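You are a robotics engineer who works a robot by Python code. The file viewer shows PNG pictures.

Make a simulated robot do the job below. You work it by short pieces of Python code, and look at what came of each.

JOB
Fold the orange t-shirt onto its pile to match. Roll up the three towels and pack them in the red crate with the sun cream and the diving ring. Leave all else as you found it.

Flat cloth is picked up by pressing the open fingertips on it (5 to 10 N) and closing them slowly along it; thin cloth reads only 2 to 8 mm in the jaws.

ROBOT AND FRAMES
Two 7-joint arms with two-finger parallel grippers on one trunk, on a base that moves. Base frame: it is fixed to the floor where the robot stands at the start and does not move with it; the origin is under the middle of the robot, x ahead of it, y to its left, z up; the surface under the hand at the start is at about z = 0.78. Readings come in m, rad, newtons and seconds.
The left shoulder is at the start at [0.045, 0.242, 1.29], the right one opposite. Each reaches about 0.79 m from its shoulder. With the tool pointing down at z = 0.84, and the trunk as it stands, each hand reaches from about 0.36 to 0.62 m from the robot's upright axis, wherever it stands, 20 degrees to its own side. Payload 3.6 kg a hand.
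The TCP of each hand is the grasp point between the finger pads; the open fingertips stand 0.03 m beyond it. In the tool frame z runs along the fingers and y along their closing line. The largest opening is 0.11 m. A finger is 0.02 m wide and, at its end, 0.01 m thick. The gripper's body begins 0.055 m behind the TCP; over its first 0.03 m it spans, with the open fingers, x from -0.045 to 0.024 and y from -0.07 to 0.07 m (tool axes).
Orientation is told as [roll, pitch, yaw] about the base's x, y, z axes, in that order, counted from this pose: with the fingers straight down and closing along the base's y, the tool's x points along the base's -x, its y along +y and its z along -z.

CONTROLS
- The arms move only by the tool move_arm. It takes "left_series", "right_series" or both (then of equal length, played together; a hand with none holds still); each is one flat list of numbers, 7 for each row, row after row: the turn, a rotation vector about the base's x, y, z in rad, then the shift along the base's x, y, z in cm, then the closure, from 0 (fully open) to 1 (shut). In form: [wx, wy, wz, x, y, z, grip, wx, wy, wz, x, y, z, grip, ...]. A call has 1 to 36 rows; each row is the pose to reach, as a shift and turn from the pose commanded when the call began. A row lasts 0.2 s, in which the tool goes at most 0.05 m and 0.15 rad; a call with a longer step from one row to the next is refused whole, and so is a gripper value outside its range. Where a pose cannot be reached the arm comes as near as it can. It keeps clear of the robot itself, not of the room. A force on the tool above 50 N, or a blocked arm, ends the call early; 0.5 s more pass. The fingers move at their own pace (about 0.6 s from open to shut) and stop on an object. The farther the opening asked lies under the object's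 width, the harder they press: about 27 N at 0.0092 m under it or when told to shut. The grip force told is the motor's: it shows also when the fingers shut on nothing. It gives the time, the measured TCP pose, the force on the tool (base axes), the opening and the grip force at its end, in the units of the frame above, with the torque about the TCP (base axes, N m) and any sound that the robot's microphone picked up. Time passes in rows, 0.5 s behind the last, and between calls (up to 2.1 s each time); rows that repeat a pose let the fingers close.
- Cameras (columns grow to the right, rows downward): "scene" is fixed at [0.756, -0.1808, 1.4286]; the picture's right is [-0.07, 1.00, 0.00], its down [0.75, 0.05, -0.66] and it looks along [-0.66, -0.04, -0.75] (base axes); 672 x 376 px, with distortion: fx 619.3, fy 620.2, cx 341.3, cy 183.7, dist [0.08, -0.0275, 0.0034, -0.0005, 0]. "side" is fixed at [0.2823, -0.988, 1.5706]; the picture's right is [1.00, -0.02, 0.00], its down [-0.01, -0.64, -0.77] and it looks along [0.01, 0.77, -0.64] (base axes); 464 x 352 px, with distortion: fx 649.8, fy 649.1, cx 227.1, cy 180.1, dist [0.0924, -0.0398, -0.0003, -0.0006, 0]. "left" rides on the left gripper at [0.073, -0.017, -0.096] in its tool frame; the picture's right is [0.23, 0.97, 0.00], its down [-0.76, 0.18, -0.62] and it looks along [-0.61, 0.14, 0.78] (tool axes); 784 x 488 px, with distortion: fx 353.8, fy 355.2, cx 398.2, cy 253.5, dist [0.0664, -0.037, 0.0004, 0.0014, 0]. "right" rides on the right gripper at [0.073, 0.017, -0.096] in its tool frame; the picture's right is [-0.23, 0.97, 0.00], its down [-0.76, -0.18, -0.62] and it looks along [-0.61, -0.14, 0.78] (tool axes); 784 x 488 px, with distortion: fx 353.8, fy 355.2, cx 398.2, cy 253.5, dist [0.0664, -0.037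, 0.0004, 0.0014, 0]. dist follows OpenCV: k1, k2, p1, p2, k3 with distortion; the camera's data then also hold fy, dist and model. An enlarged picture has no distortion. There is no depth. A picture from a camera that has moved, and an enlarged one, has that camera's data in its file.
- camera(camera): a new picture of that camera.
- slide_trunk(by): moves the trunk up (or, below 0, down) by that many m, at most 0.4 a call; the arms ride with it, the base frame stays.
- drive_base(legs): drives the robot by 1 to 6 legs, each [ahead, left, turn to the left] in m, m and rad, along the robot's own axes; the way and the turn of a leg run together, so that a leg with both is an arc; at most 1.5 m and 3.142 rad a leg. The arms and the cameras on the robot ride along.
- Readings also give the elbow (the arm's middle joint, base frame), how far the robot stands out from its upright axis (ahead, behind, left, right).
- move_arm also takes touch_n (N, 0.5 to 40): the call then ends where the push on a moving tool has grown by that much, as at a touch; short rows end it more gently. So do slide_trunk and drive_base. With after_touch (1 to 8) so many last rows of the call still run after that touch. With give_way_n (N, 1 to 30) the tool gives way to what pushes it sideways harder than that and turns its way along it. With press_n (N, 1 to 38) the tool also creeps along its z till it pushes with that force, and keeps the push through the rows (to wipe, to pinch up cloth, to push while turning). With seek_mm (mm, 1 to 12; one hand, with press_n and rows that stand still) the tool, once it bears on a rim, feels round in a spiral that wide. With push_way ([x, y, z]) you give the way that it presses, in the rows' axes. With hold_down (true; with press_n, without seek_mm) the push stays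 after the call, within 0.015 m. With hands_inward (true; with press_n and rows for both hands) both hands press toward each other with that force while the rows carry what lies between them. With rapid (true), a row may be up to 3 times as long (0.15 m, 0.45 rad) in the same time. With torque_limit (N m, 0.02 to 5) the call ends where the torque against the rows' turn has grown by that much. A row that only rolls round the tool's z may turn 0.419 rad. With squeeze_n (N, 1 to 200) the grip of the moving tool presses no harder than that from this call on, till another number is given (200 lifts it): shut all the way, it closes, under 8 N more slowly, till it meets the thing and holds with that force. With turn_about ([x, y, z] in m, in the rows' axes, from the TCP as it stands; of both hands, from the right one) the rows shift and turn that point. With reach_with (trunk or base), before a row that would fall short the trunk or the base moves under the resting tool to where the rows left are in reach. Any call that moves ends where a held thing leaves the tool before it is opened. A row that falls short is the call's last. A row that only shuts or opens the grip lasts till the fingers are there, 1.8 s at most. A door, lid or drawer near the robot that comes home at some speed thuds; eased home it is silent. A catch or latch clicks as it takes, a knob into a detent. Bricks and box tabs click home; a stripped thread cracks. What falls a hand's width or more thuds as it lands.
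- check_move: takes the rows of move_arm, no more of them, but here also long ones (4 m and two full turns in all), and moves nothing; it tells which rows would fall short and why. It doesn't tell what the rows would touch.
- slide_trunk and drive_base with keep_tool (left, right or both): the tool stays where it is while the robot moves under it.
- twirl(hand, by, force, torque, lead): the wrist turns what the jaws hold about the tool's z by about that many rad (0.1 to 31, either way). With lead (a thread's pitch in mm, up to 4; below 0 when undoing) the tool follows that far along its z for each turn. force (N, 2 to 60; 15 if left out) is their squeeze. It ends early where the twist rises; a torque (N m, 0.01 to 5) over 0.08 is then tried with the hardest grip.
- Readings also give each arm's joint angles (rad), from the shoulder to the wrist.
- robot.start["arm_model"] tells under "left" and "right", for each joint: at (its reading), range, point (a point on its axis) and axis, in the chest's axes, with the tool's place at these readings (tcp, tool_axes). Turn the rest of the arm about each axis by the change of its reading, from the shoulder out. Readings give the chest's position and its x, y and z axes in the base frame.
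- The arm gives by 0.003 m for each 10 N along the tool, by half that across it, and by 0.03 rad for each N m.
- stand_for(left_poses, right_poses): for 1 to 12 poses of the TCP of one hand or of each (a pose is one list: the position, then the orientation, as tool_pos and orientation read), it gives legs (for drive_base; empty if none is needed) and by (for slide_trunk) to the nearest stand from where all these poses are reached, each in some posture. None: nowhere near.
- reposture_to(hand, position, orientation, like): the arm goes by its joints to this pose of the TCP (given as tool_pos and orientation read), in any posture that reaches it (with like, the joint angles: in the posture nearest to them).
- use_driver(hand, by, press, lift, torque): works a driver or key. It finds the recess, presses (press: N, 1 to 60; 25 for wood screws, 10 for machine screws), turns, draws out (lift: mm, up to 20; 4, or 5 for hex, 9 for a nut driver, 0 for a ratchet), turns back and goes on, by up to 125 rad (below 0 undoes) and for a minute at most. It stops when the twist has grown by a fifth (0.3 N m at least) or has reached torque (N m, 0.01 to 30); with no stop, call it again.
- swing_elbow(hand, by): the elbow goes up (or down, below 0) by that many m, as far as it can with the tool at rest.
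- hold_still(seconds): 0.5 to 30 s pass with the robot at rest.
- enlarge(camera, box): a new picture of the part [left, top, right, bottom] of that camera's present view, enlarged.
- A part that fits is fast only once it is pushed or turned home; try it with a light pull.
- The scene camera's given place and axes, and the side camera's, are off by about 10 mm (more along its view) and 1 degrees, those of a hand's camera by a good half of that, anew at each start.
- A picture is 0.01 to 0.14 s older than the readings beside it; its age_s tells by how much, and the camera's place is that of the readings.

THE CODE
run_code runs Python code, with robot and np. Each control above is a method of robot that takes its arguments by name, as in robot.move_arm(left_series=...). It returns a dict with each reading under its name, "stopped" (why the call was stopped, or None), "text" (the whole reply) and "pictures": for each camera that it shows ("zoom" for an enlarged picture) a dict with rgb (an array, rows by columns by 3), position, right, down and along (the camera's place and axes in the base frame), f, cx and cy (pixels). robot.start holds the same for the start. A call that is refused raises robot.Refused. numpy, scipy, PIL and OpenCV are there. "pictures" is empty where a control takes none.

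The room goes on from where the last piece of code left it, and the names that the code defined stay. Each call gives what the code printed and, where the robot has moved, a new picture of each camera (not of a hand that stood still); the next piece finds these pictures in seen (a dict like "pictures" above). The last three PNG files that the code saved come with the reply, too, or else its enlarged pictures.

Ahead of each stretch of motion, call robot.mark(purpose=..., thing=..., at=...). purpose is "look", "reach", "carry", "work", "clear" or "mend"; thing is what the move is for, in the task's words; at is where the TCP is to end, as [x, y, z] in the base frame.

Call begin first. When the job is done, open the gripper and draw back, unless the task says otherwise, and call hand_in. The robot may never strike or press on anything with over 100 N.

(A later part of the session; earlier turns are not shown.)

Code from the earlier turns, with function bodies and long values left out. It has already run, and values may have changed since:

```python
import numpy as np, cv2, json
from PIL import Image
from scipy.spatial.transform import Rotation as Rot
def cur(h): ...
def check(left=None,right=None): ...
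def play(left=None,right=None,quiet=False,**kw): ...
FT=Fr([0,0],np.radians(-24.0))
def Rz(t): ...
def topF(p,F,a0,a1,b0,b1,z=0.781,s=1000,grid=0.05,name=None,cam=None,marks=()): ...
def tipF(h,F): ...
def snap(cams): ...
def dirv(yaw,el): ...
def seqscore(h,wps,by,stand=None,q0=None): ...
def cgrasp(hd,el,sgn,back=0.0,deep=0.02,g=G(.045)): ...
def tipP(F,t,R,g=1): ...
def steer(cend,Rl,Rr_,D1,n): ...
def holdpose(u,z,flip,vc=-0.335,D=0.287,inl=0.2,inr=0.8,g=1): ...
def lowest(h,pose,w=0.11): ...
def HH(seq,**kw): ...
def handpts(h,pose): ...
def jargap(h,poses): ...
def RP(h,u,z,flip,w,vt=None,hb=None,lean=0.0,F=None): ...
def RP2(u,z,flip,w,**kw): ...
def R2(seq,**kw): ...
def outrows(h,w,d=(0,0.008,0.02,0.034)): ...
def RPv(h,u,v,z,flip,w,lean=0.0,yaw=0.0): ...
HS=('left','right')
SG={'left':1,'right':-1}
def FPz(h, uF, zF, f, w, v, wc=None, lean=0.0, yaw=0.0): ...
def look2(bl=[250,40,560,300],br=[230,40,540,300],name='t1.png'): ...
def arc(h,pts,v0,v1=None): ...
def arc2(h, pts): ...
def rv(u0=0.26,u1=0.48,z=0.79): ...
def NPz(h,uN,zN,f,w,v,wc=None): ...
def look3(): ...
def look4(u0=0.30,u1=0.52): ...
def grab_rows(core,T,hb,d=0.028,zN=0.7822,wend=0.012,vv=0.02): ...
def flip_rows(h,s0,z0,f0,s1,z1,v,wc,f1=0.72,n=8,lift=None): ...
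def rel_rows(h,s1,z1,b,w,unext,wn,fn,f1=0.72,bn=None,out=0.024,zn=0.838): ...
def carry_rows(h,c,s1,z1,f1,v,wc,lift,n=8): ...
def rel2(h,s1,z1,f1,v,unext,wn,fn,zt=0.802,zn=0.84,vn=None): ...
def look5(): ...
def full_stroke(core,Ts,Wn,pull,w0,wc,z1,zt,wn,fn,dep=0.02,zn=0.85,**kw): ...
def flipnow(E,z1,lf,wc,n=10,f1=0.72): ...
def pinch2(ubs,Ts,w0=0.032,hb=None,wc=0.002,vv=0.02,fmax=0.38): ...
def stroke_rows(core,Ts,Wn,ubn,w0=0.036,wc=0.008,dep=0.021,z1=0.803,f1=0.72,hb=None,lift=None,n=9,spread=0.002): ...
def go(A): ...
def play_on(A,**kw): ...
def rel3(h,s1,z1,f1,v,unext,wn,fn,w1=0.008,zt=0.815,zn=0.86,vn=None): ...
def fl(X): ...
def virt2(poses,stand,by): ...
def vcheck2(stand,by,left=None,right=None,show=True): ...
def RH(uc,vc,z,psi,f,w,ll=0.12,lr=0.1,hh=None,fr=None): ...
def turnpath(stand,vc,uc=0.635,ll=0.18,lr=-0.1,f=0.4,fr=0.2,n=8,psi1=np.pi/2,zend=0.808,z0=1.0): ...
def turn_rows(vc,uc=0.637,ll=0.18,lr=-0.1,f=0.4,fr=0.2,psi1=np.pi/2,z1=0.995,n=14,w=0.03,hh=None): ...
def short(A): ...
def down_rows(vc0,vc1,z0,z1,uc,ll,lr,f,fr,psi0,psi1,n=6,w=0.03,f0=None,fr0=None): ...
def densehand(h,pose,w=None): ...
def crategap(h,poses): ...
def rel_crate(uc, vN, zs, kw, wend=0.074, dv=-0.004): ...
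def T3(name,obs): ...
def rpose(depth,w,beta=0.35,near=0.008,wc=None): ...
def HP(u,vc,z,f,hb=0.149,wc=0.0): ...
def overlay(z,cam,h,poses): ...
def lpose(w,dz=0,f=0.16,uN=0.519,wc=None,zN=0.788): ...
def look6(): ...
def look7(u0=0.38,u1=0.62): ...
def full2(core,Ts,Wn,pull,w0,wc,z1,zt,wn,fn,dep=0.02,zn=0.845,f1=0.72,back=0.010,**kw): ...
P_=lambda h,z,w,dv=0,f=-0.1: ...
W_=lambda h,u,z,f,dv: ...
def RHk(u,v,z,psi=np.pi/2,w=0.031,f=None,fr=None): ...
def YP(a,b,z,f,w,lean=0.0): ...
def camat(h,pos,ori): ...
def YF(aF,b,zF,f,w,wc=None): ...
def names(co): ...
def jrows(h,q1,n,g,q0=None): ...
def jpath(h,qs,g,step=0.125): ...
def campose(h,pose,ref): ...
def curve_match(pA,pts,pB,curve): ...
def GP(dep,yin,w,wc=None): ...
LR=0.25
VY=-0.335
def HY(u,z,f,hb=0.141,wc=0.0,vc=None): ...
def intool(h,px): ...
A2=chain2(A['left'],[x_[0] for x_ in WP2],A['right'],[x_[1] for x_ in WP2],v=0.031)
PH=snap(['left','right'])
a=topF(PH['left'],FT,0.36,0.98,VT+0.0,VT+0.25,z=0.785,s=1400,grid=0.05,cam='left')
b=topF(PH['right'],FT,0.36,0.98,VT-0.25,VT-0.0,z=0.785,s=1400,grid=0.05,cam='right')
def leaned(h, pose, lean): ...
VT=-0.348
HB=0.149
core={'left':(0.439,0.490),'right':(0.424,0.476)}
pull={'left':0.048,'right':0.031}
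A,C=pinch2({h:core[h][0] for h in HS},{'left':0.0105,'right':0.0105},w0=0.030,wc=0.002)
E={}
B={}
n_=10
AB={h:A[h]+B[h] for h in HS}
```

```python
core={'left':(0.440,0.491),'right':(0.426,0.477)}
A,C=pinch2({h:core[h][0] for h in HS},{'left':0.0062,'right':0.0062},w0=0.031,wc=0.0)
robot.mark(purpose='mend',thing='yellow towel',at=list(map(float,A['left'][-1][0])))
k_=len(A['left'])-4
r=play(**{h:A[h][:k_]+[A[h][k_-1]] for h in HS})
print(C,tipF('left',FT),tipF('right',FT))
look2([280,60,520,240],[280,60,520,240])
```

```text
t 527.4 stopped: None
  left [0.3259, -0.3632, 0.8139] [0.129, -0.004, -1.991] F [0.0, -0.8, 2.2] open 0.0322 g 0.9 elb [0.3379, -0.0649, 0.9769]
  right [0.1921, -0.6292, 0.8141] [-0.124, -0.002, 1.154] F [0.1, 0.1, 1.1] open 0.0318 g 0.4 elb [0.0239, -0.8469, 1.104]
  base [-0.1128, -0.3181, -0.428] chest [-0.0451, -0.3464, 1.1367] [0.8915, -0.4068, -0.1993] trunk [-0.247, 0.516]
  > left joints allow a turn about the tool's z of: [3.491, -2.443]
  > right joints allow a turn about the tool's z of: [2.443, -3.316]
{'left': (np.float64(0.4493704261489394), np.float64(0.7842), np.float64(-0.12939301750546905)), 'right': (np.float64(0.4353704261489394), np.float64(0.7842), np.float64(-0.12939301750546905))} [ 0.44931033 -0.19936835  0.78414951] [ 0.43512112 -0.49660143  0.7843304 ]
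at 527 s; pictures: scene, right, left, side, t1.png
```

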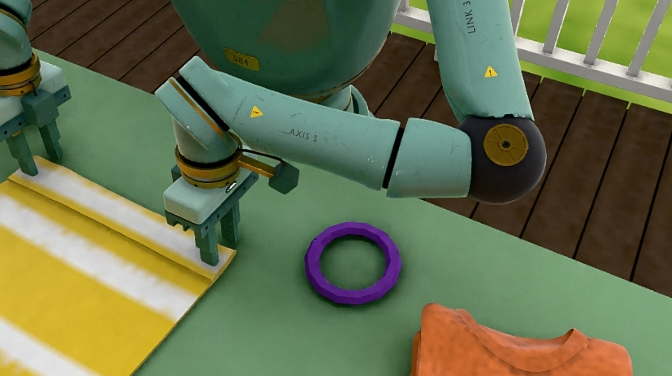

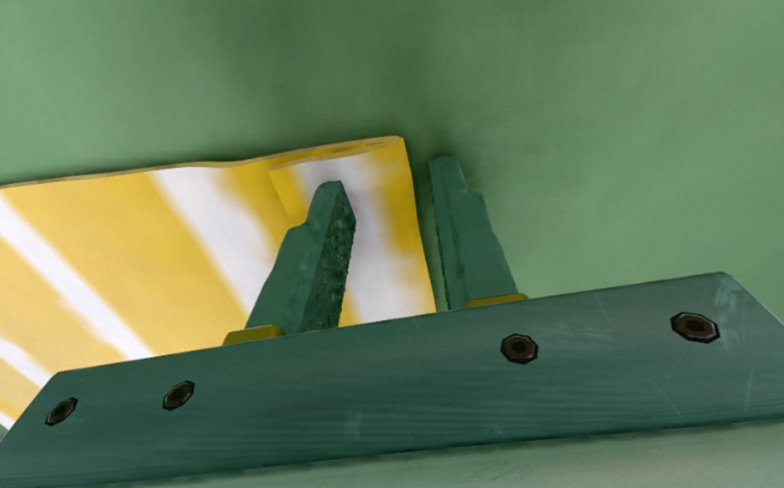

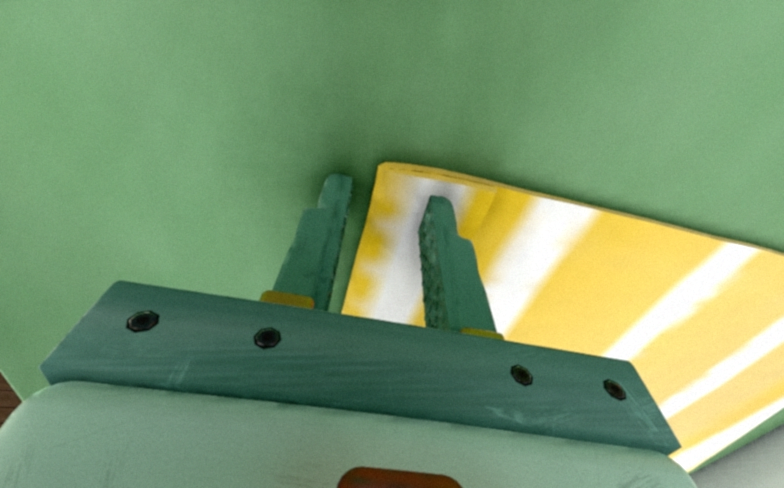

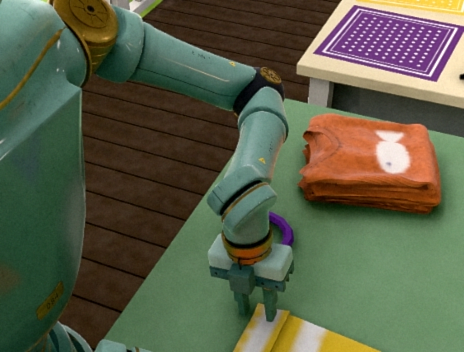

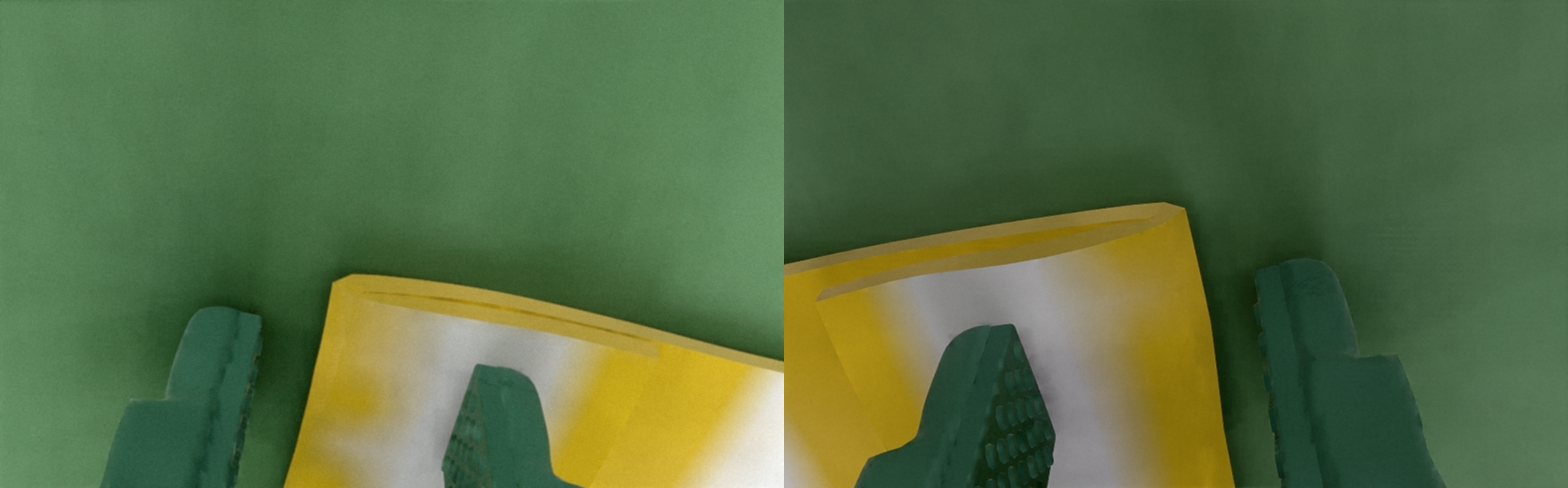

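```python
dz={'left':0.0012,'right':0.002}
A={h:[RPv(h,C[h][0],VT+SG[h]*HB,C[h][1]-dz[h],C[h][2],w_) for w_ in(0.031,0.025,0.019,0.013,0.007,0.0,0.0)] for h in HS}
r=play(**A)
look6()
```

```text
t 529.9 stopped: None
  left [0.3251, -0.3629, 0.8153] [0.129, -0.003, -1.988] F [-1.8, -0.3, 7.4] open 0.0054 g 18.0 elb [0.3381, -0.066, 0.9781]
  right [0.1916, -0.6288, 0.8145] [-0.129, -0.002, 1.148] F [-2.5, 0.9, 8.4] open 0.0077 g 20.3 elb [0.0239, -0.8469, 1.1031]
  base [-0.1128, -0.318, -0.428] chest [-0.046, -0.3458, 1.1368] [0.8917, -0.4069, -0.1984] trunk [-0.247, 0.516]
  > left joints allow a turn about the tool's z of: [3.491, -2.443]
  > right joints allow a turn about the tool's z of: [2.443, -3.316]
at 530 s; pictures: scene, right, left, side, t1.png, t2.png
```

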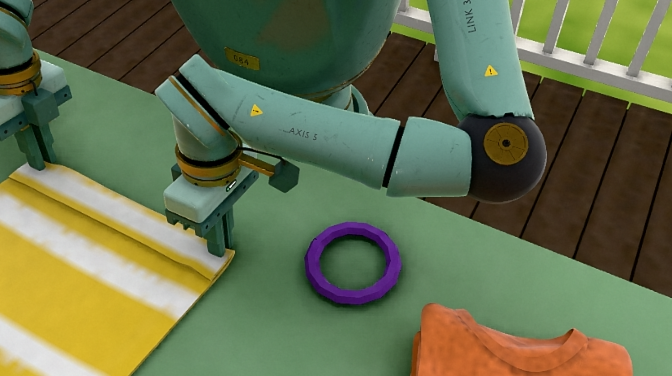

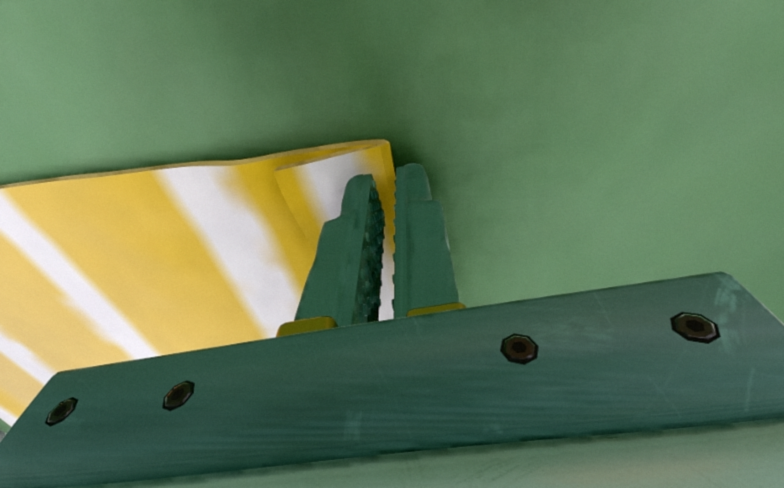

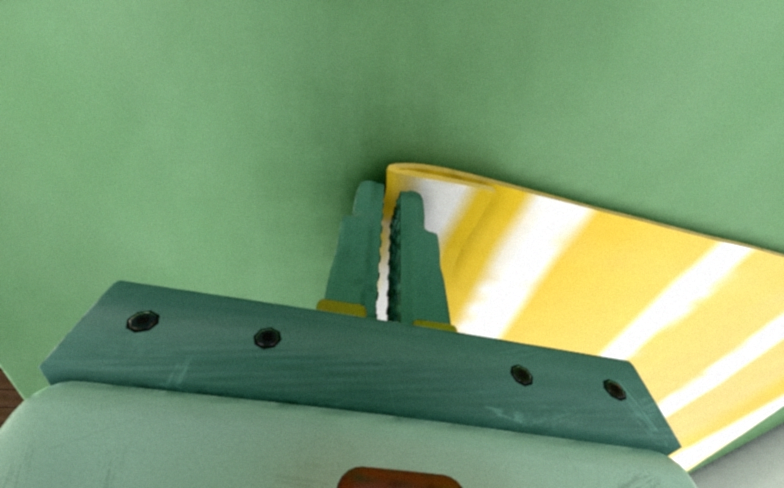

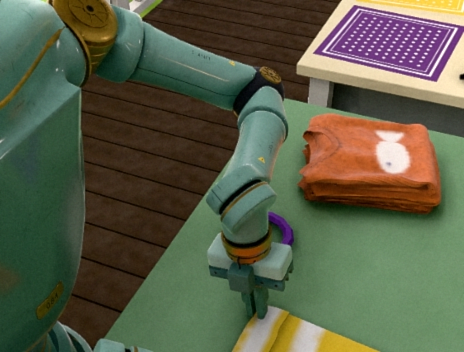

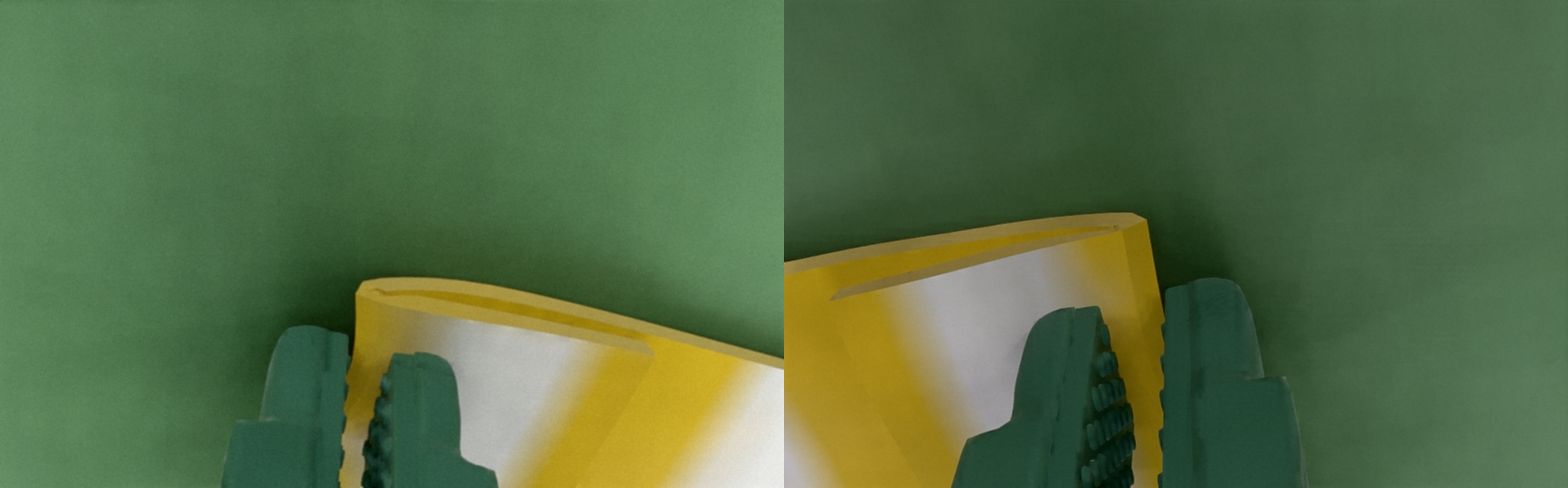

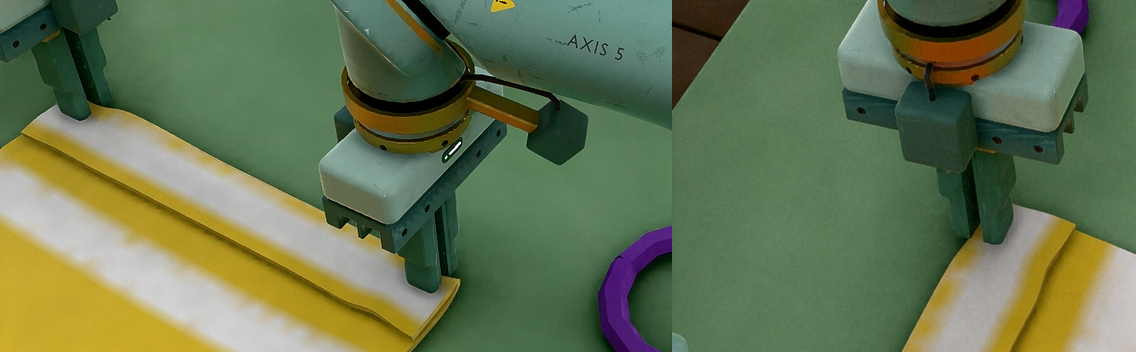

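```python
pull={'left':0.049,'right':0.032};A={}
for h in HS:
    uc,zc0,f0=C[h];v_=VT+SG[h]*(HB+0.001)
    A[h]=[RPv(h,uc,v_,zc0+0.003,f0,0.0),RPv(h,uc-0.1*pull[h],v_,zc0+0.008,f0,0.0),RPv(h,uc-0.45*pull[h],v_,zc0+0.011,f0,0.0),RPv(h,uc-0.8*pull[h],v_,zc0+0.012,f0,0.0),RPv(h,uc-pull[h],v_,zc0+0.012,-0.12,0.0)]
robot.mark(purpose='work',thing='yellow towel',at=list(map(float,A['left'][-1][0])))
r=go(A);look6();rv(0.36,0.66,z=0.786)
```

```text
every row is in reach
t 531.4 stopped: None
  left [0.2826, -0.3418, 0.8232] [0.117, 0.003, -1.99] F [0.4, -1.4, 1.0] open 0.003 g 27.1 elb [0.336, -0.055, 0.9808]
  right [0.1635, -0.6189, 0.8238] [-0.124, 0.0, 1.157] F [0.5, 0.6, 1.8] open 0.0032 g 26.5 elb [0.0171, -0.8511, 1.1079]
  base [-0.1127, -0.3181, -0.428] chest [-0.0449, -0.3463, 1.1373] [0.8915, -0.4068, -0.1991] trunk [-0.247, 0.516]
  > left joints allow a turn about the tool's z of: [3.665, -2.269]
  > right joints allow a turn about the tool's z of: [2.443, -3.491]
at 531 s; pictures: scene, right, left, side, t1.png, t2.png, t3.png
```

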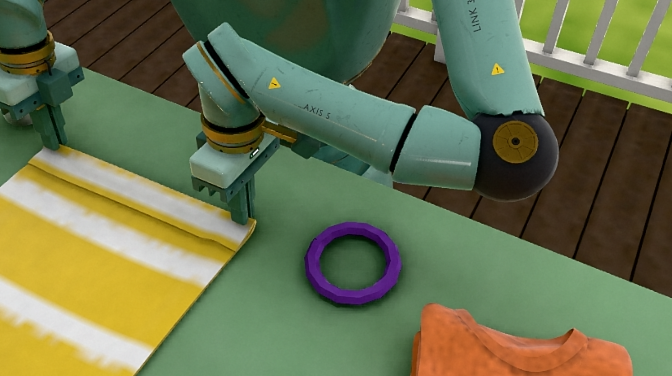

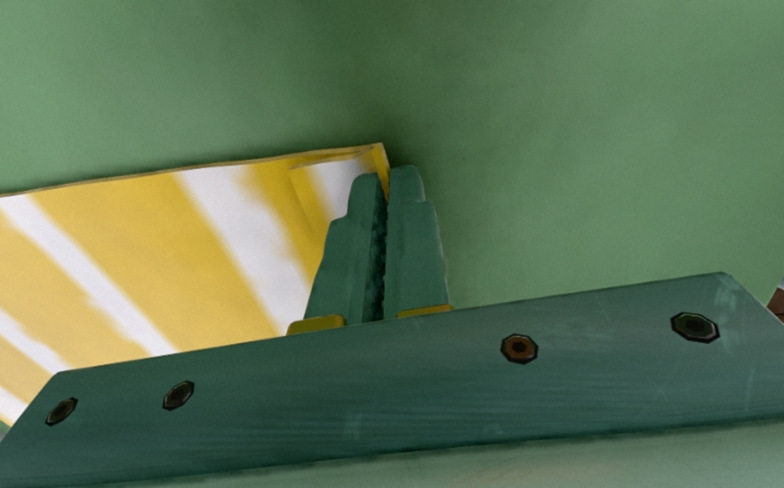

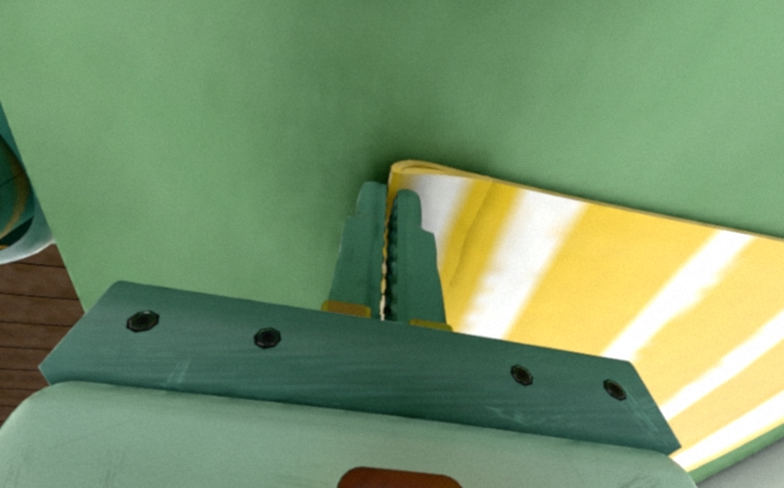

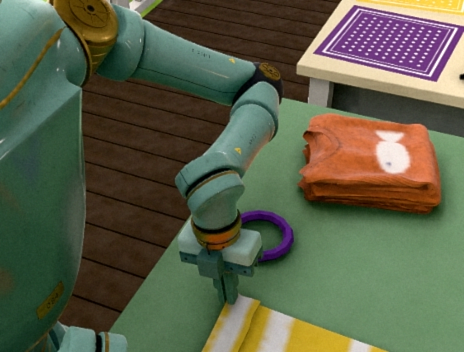

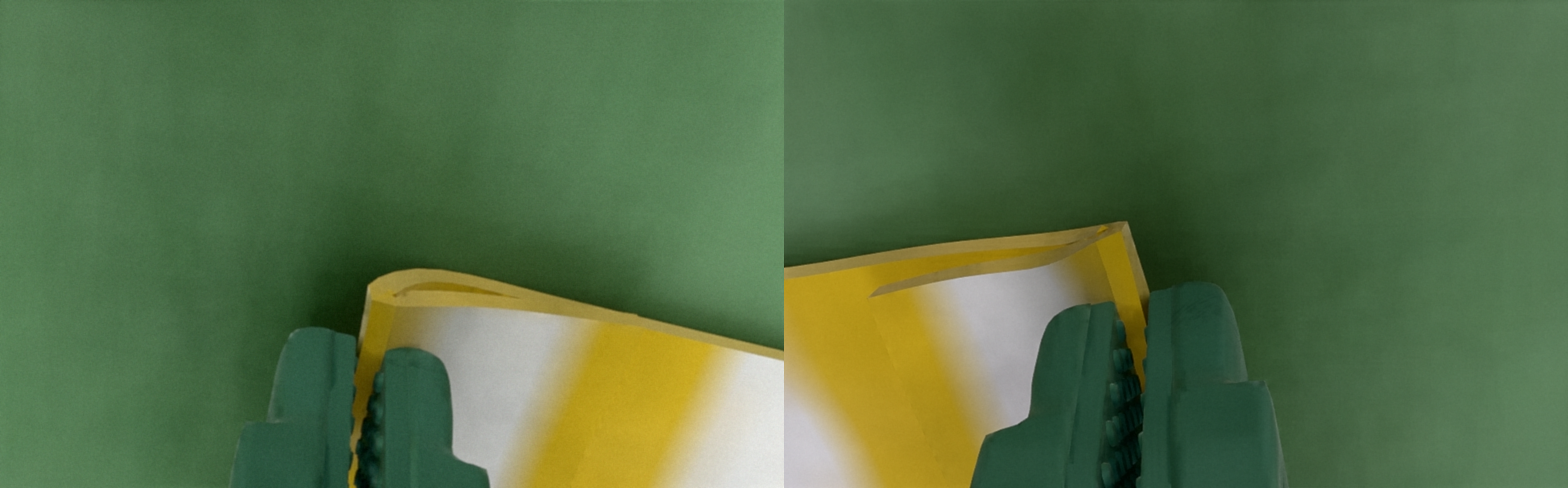

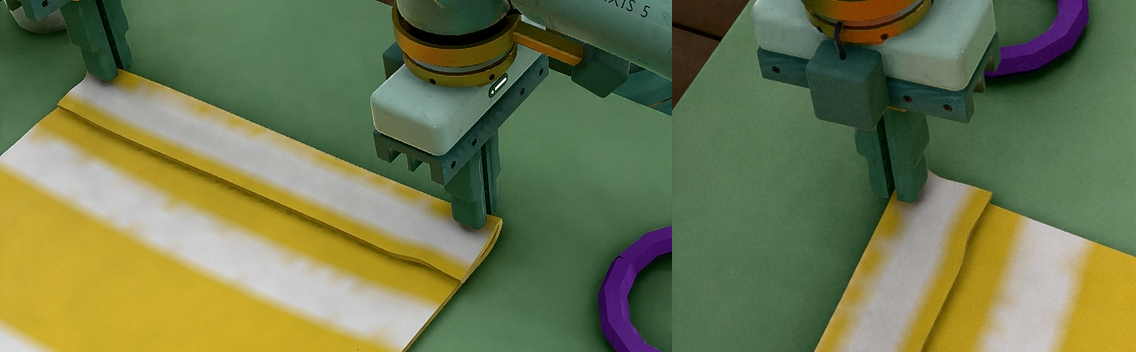

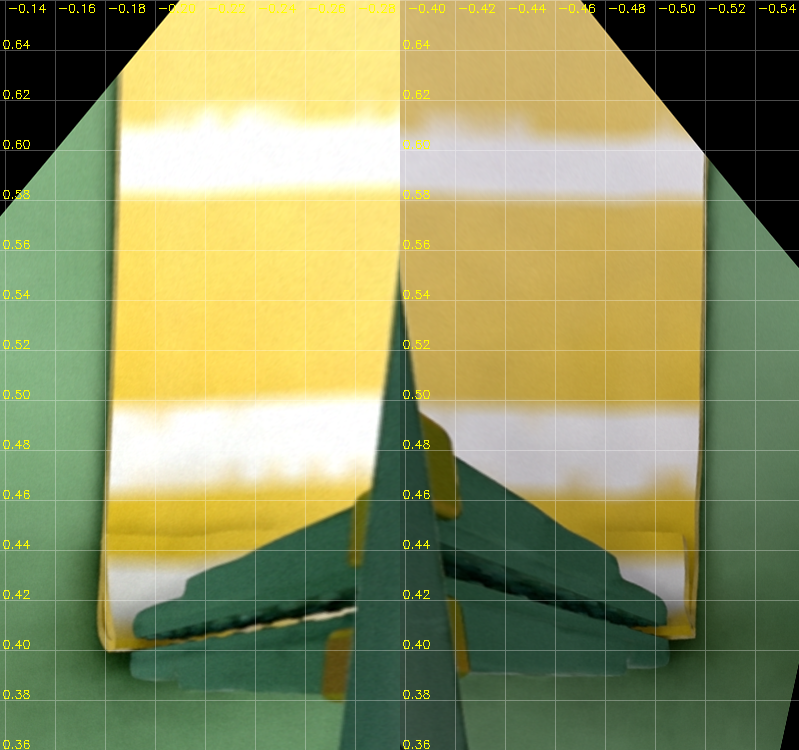

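```python
VT=-0.349;A={};B={};n_=10;E={'left':0.496,'right':0.494}
for h in HS:
    t0=tipF(h,FT);v_=VT+SG[h]*(HB+0.0015);A[h]=[]
    for t in np.arange(1,n_+1)/n_:
        s_=0.6*(1-np.cos(np.pi*t))/2+0.4*t
        A[h].append(RPv(h,t0[0]+(E[h]-t0[0])*s_,t0[1]+(v_-t0[1])*t,t0[2]+(0.801-t0[2])*t+0.034*max(0,np.sin(np.pi*t**0.85))**0.9,-0.12+0.78*np.clip((t-0.15)/0.75,0,1),0.0))
    B[h]=rel2(h,E[h],0.801,0.66,v_,0.457,0.034,-0.22,zt=0.805,zn=0.845,vn=VT+SG[h]*HB)
robot.mark(purpose='work',thing='yellow towel',at=list(map(float,B['left'][-1][0])))
r=go({h:A[h]+B[h] for h in HS});look7(0.38,0.68)
```

```text
every row is in reach
t 535.4 stopped: None
  left [0.3302, -0.3667, 0.8742] [0.225, -0.002, -1.986] F [0.2, -0.3, -0.3] open 0.0323 g 0.1 elb [0.3558, -0.07, 1.011]
  right [0.209, -0.6382, 0.8735] [-0.22, -0.005, 1.147] F [0.0, 0.0, -0.1] open 0.0323 g 0.1 elb [0.0139, -0.854, 1.132]
  base [-0.1127, -0.318, -0.428] chest [-0.0445, -0.3467, 1.136] [0.8913, -0.4067, -0.2005] trunk [-0.247, 0.516]
  > left joints allow a turn about the tool's z of: [3.84, -2.443]
  > right joints allow a turn about the tool's z of: [2.443, -3.491]
at 535 s; pictures: scene, right, left, side, t1.png, t3.png, t2.png
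```

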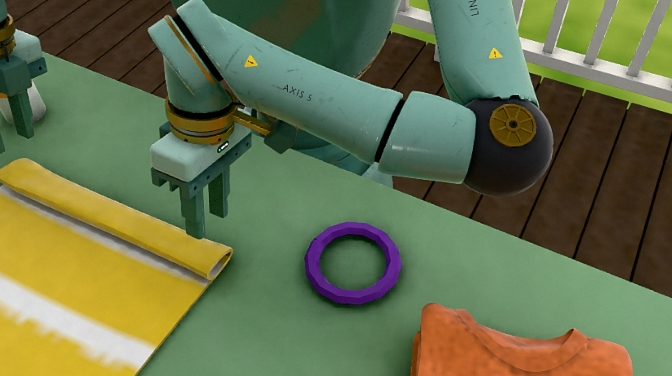

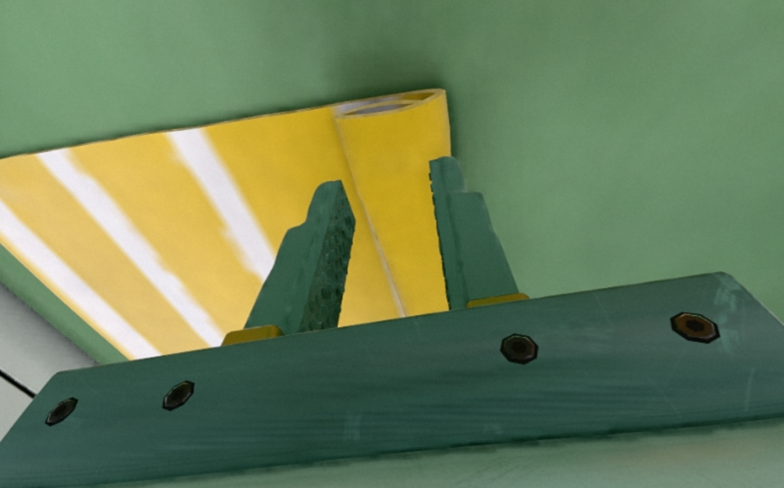

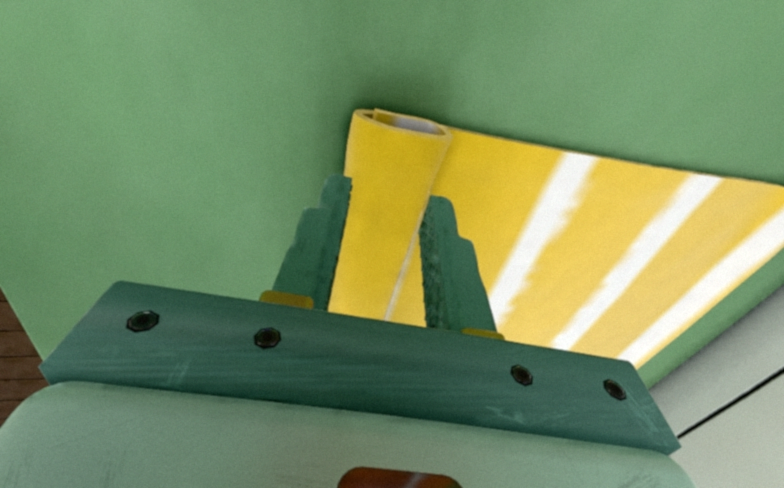

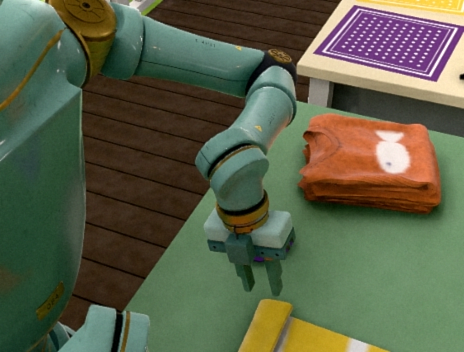

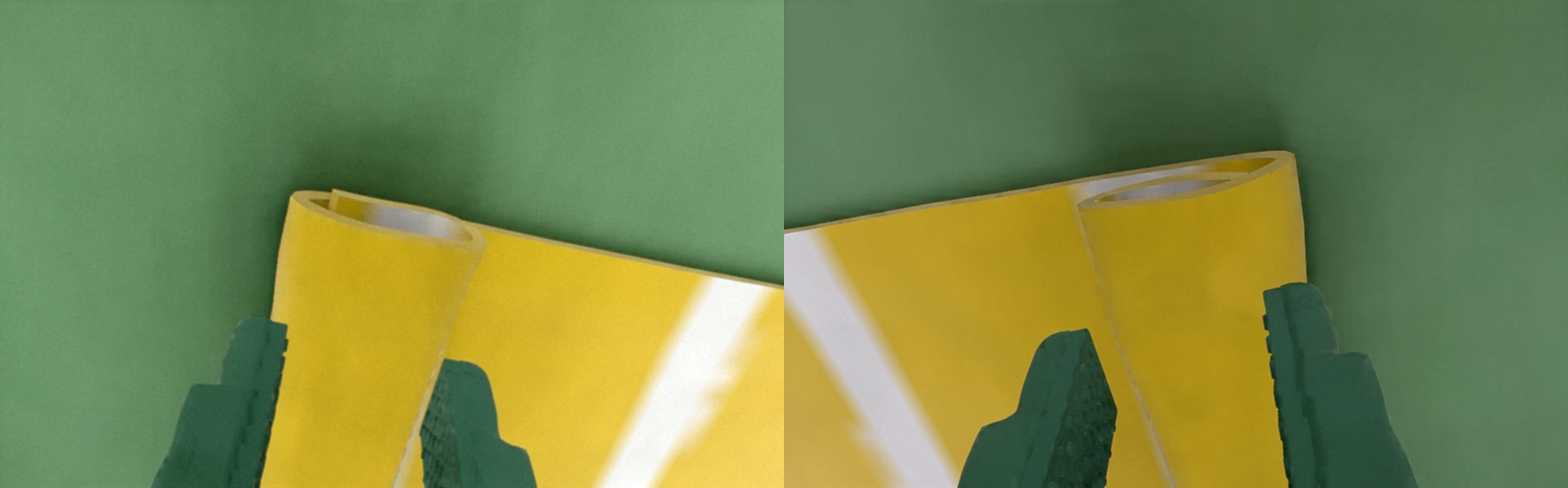

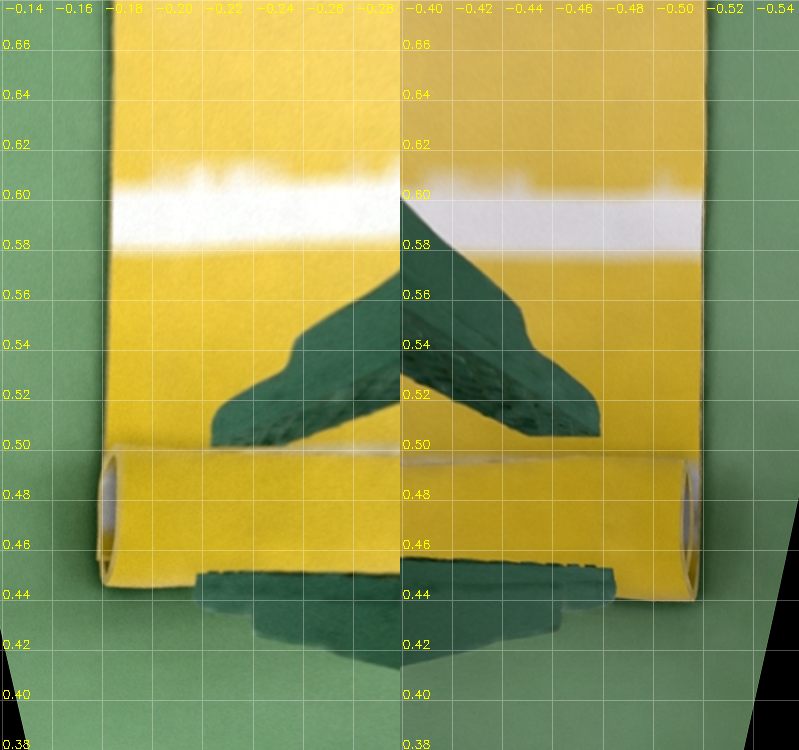

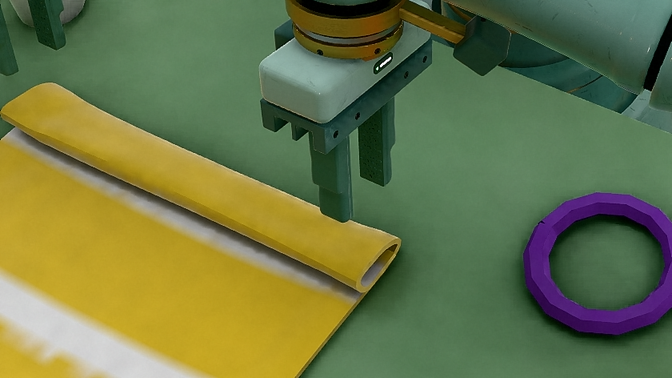

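```python
core={'left':(0.445,0.500),'right':(0.439,0.496)}
A,B,E=full2(core,{'left':0.0082,'right':0.0078},{'left':0.072,'right':0.072},{'left':0.052,'right':0.048},0.033,0.002,0.803,0.806,0.036,-0.25,lift=0.030,zn=0.848,n=9,f1=0.66)
k_=len(A['left'])-9;print(E,jargap('right',A['right']+B['right']))
robot.mark(purpose='work',thing='yellow towel',at=list(map(float,B['left'][-1][0])))
r=go({h:A[h][:k_] for h in HS})
held=min(r['left_opening'],r['right_opening'])>0.0028 and min(r['left_grip_force'],r['right_grip_force'])>3 if 'left_grip_force' in r else None
print(held,[k for k in r if 'grip' in k]);look6()
```

```text
{'left': 0.5, 'right': 0.5} 0.044
every row is in reach
t 543.8 stopped: stopped in row 11 (right hand): the held thing left the tool; the commanded pose is now the measured one
  left [0.2854, -0.3433, 0.8258] [0.119, 0.0, -1.991] F [0.4, -1.0, 1.9] open 0.0054 g 18.8 elb [0.3378, -0.0549, 0.983]
  right [0.1598, -0.6185, 0.8249] [-0.119, 0.004, 1.157] F [0.1, 0.5, -0.1] open 0.0 g 6.3 elb [0.014, -0.852, 1.1051]
  base [-0.1128, -0.318, -0.428] chest [-0.0447, -0.3467, 1.1367] [0.8914, -0.4068, -0.1997] trunk [-0.247, 0.516]
  > left joints allow a turn about the tool's z of: [3.665, -2.269]
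  > right joints allow a turn about the tool's z of: [2.443, -3.491]
  > stopped in row 11 (right hand): the held thing left the tool; the commanded pose is now the measured one
None ['left_gripper_force', 'right_gripper_force']
at 544 s; pictures: scene, right, left, side, t1.png, t2.png
```

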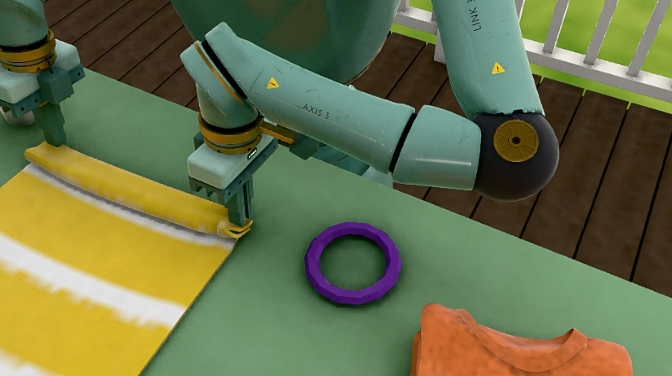

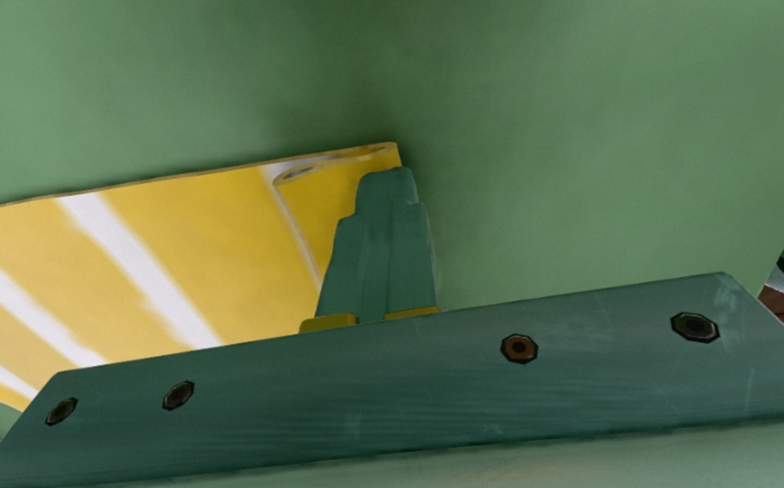

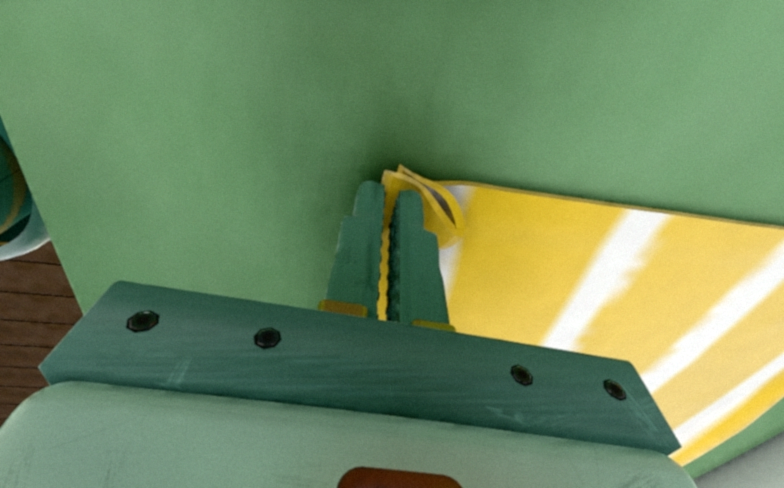

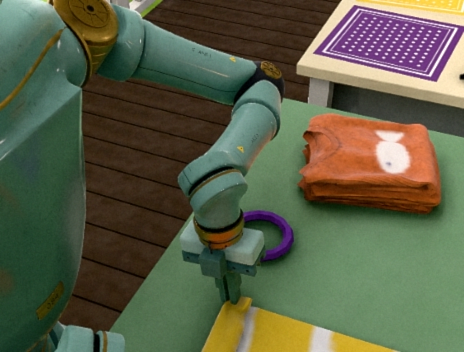

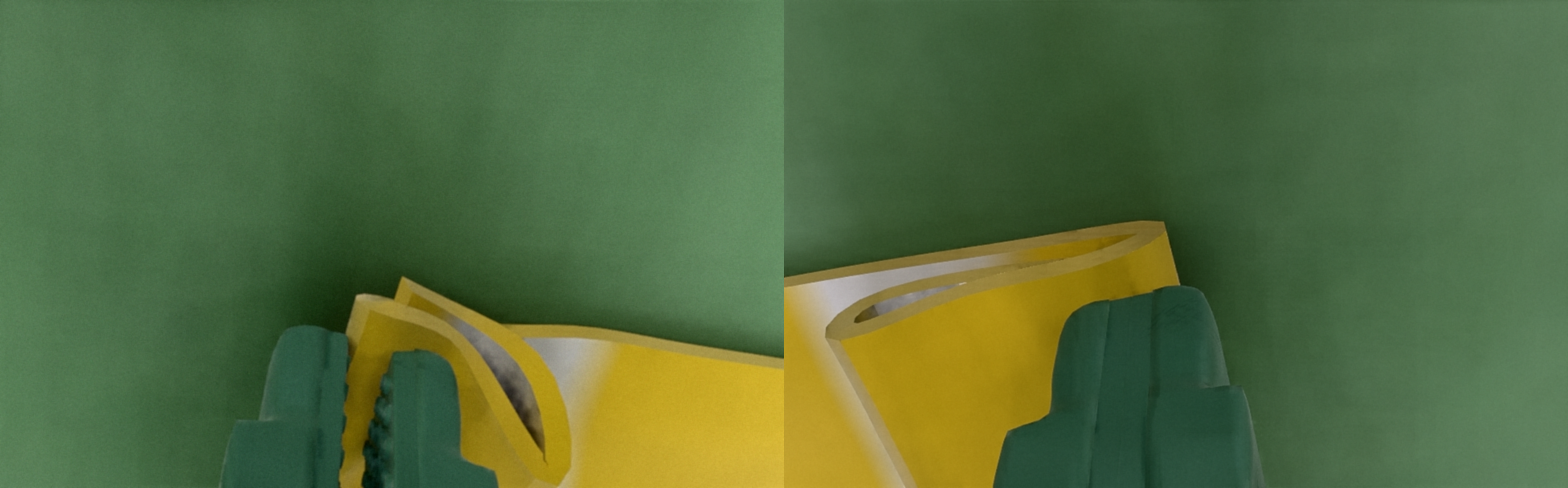

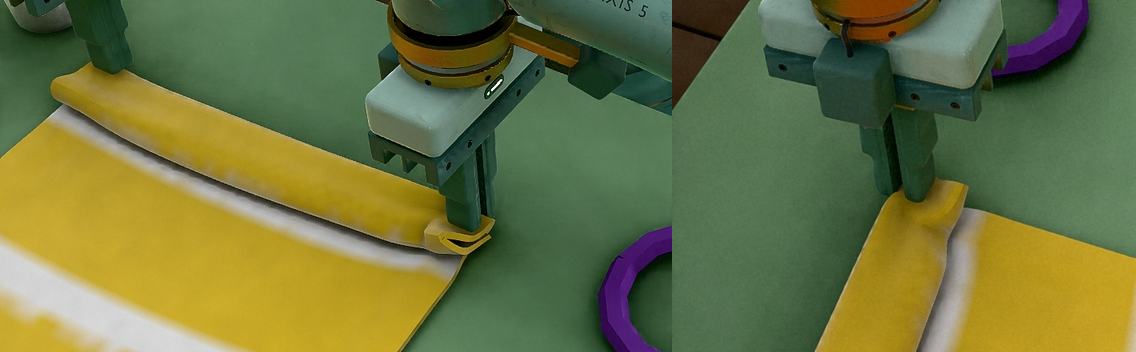

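```python
rv(0.36,0.62,z=0.787);print(tipF('left',FT),tipF('right',FT))
```

```text
[ 0.40392014 -0.19754224  0.79601216] [ 0.40111332 -0.5001324   0.7951124 ]
at 544 s; pictures: t3.png
```

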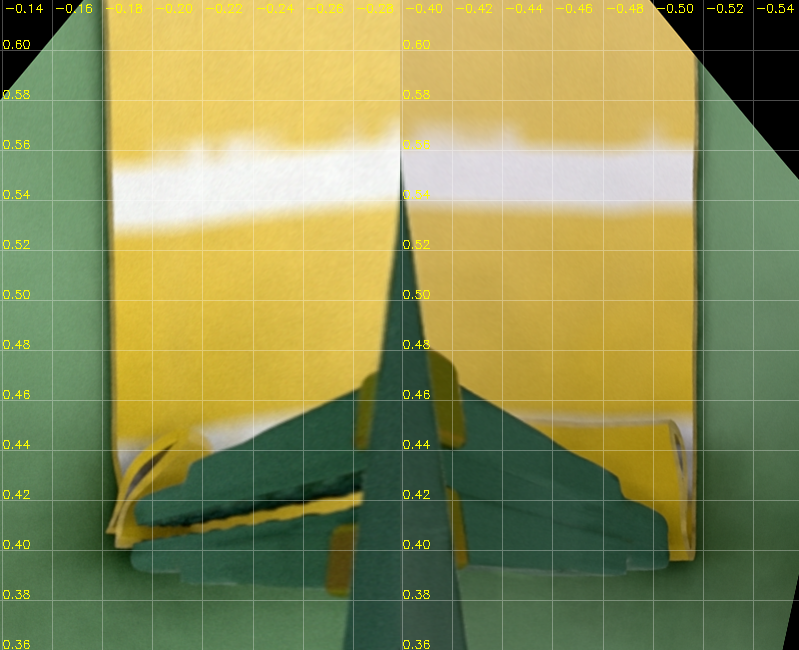

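```python
w0=0.035;Ts_=0.0062;f0=-np.arcsin((Ts_-0.0016)/w0);uc=0.396-0.005+w0/2*np.cos(f0);zc0=0.780+Ts_+w0/2*np.sin(f0)-0.0008;v_=VT-HB
Rr_=[RPv('right',0.403,v_,0.808,-0.12,0.012),RPv('right',uc-0.002,v_,0.812,f0,w0),RPv('right',uc-0.001,v_,0.798,f0,w0),RPv('right',uc,v_,zc0,f0,w0)]
Rr_+=[RPv('right',uc+du,v_,zc0+dz_,f0,w_) for du,dz_,w_ in[(0,0,0.028),(0,0,0.021),(0,0.0003,0.014),(0,0.0008,0.007),(0,0.0015,0.0),(0,0.002,0.0),(-0.002,0.008,0.0),(-0.004,0.012,0.0)]]
robot.mark(purpose='mend',thing='yellow towel',at=list(map(float,Rr_[-1][0])))
c=check(right=Rr_);print(jargap('right',Rr_))
if 'every row' in c['text']: r=play(right=Rr_)
look6()
```

```text
every row is in reach
0.044
t 548.4 stopped: None
  left [0.2857, -0.3436, 0.8263] [0.119, -0.002, -1.991] F [-0.3, -1.7, 1.5] open 0.0035 g 27.0 elb [0.3378, -0.0549, 0.983]
  right [0.1633, -0.6175, 0.8251] [-0.135, 0.0, 1.155] F [0.6, 1.7, 0.1] open 0.0042 g 16.3 elb [0.0151, -0.852, 1.104]
  base [-0.1127, -0.3181, -0.428] chest [-0.0447, -0.3466, 1.1368] [0.8915, -0.4068, -0.1996] trunk [-0.247, 0.516]
  > right joints allow a turn about the tool's z of: [2.443, -3.491]
at 548 s; pictures: scene, right, side, t1.png, t2.png
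```

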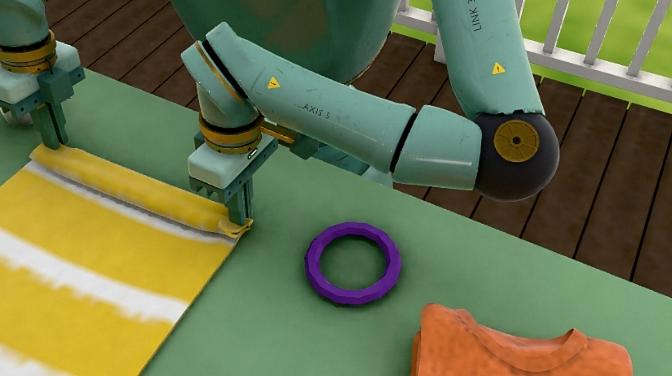

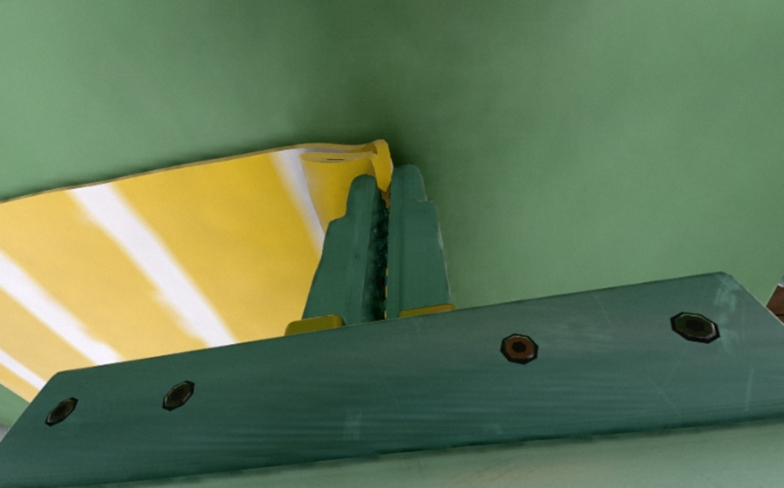

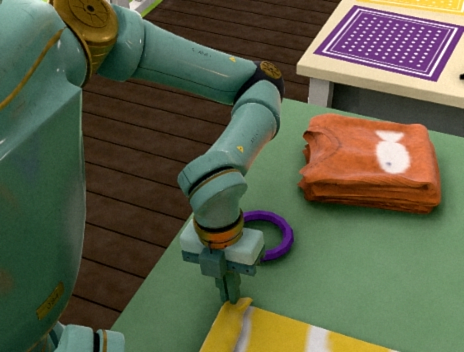

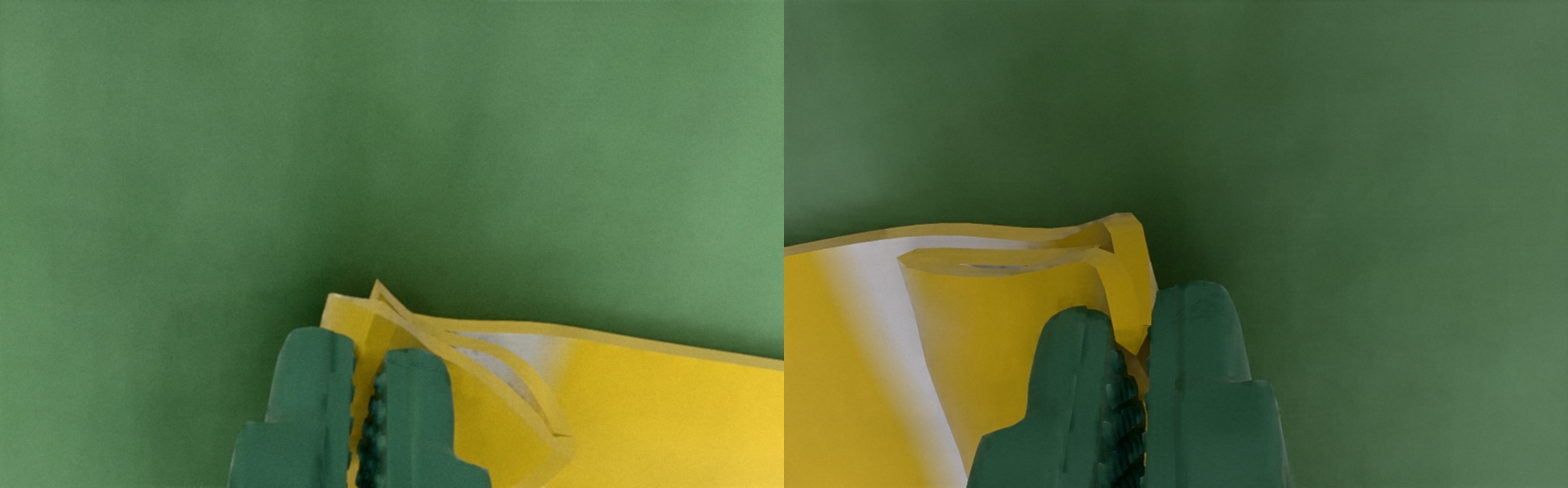

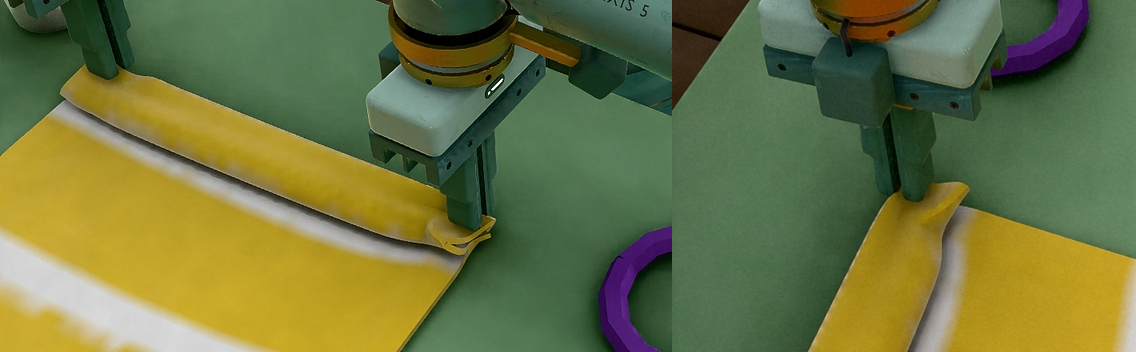

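```python
def flipover(E,z1,lift,f1,wc,zt,unext,wn=0.036,fn=-0.22,zn=0.848,n=10):
    A={}
    for h in HS:
        t0=tipF(h,FT);zl=Rz(-FT.th)@cur(h)[1][:,2];f0=np.arctan2(-zl[0],-zl[2]);v_=VT+SG[h]*(HB+0.002);A[h]=[]
        for t in np.arange(1,n+1)/n:
            s_=0.6*(1-np.cos(np.pi*t))/2+0.4*t
            A[h].append(RPv(h,t0[0]+(E[h]-t0[0])*s_,t0[1]+(v_-t0[1])*t,t0[2]+(z1-t0[2])*t+lift*max(0,np.sin(np.pi*t**0.85))**0.9,f0+(f1-f0)*np.clip((t-0.1)/0.78,0,1),wc[h]))
        a_=(h,E[h],z1,f1,v_,unext,wn,fn)
        A[h]+=rel2(*a_,zt=zt,zn=zn,vn=VT+SG[h]*HB) if f1>0.6 else rel3(*a_,w1=max(wc[h],0.006),zt=zt,zn=zn,vn=VT+SG[h]*HB)
    return A
A=flipover({'left':0.499,'right':0.503},0.803,0.031,0.66,{'left':0.0,'right':0.0},0.807,0.46)
robot.mark(purpose='work',thing='yellow towel',at=list(map(float,A['left'][-1][0])))
r=go(A);look7(0.38,0.68)
```

```text
every row is in reach
t 552.8 stopped: None
  left [0.332, -0.3665, 0.8772] [0.224, 0.001, -1.993] F [0.0, -0.3, -0.2] open 0.037 g 0.0 elb [0.357, -0.071, 1.016]
  right [0.2112, -0.6399, 0.8772] [-0.215, -0.002, 1.145] F [-0.2, 0.3, -0.1] open 0.0365 g 0.1 elb [0.0171, -0.8519, 1.1418]
  base [-0.1127, -0.3181, -0.428] chest [-0.0449, -0.3465, 1.137] [0.8915, -0.4068, -0.1992] trunk [-0.247, 0.516]
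  > left joints allow a turn about the tool's z of: [3.84, -2.443]
  > right joints allow a turn about the tool's z of: [2.443, -3.491]
at 553 s; pictures: scene, right, left, side, t1.png, t3.png, t2.png
```

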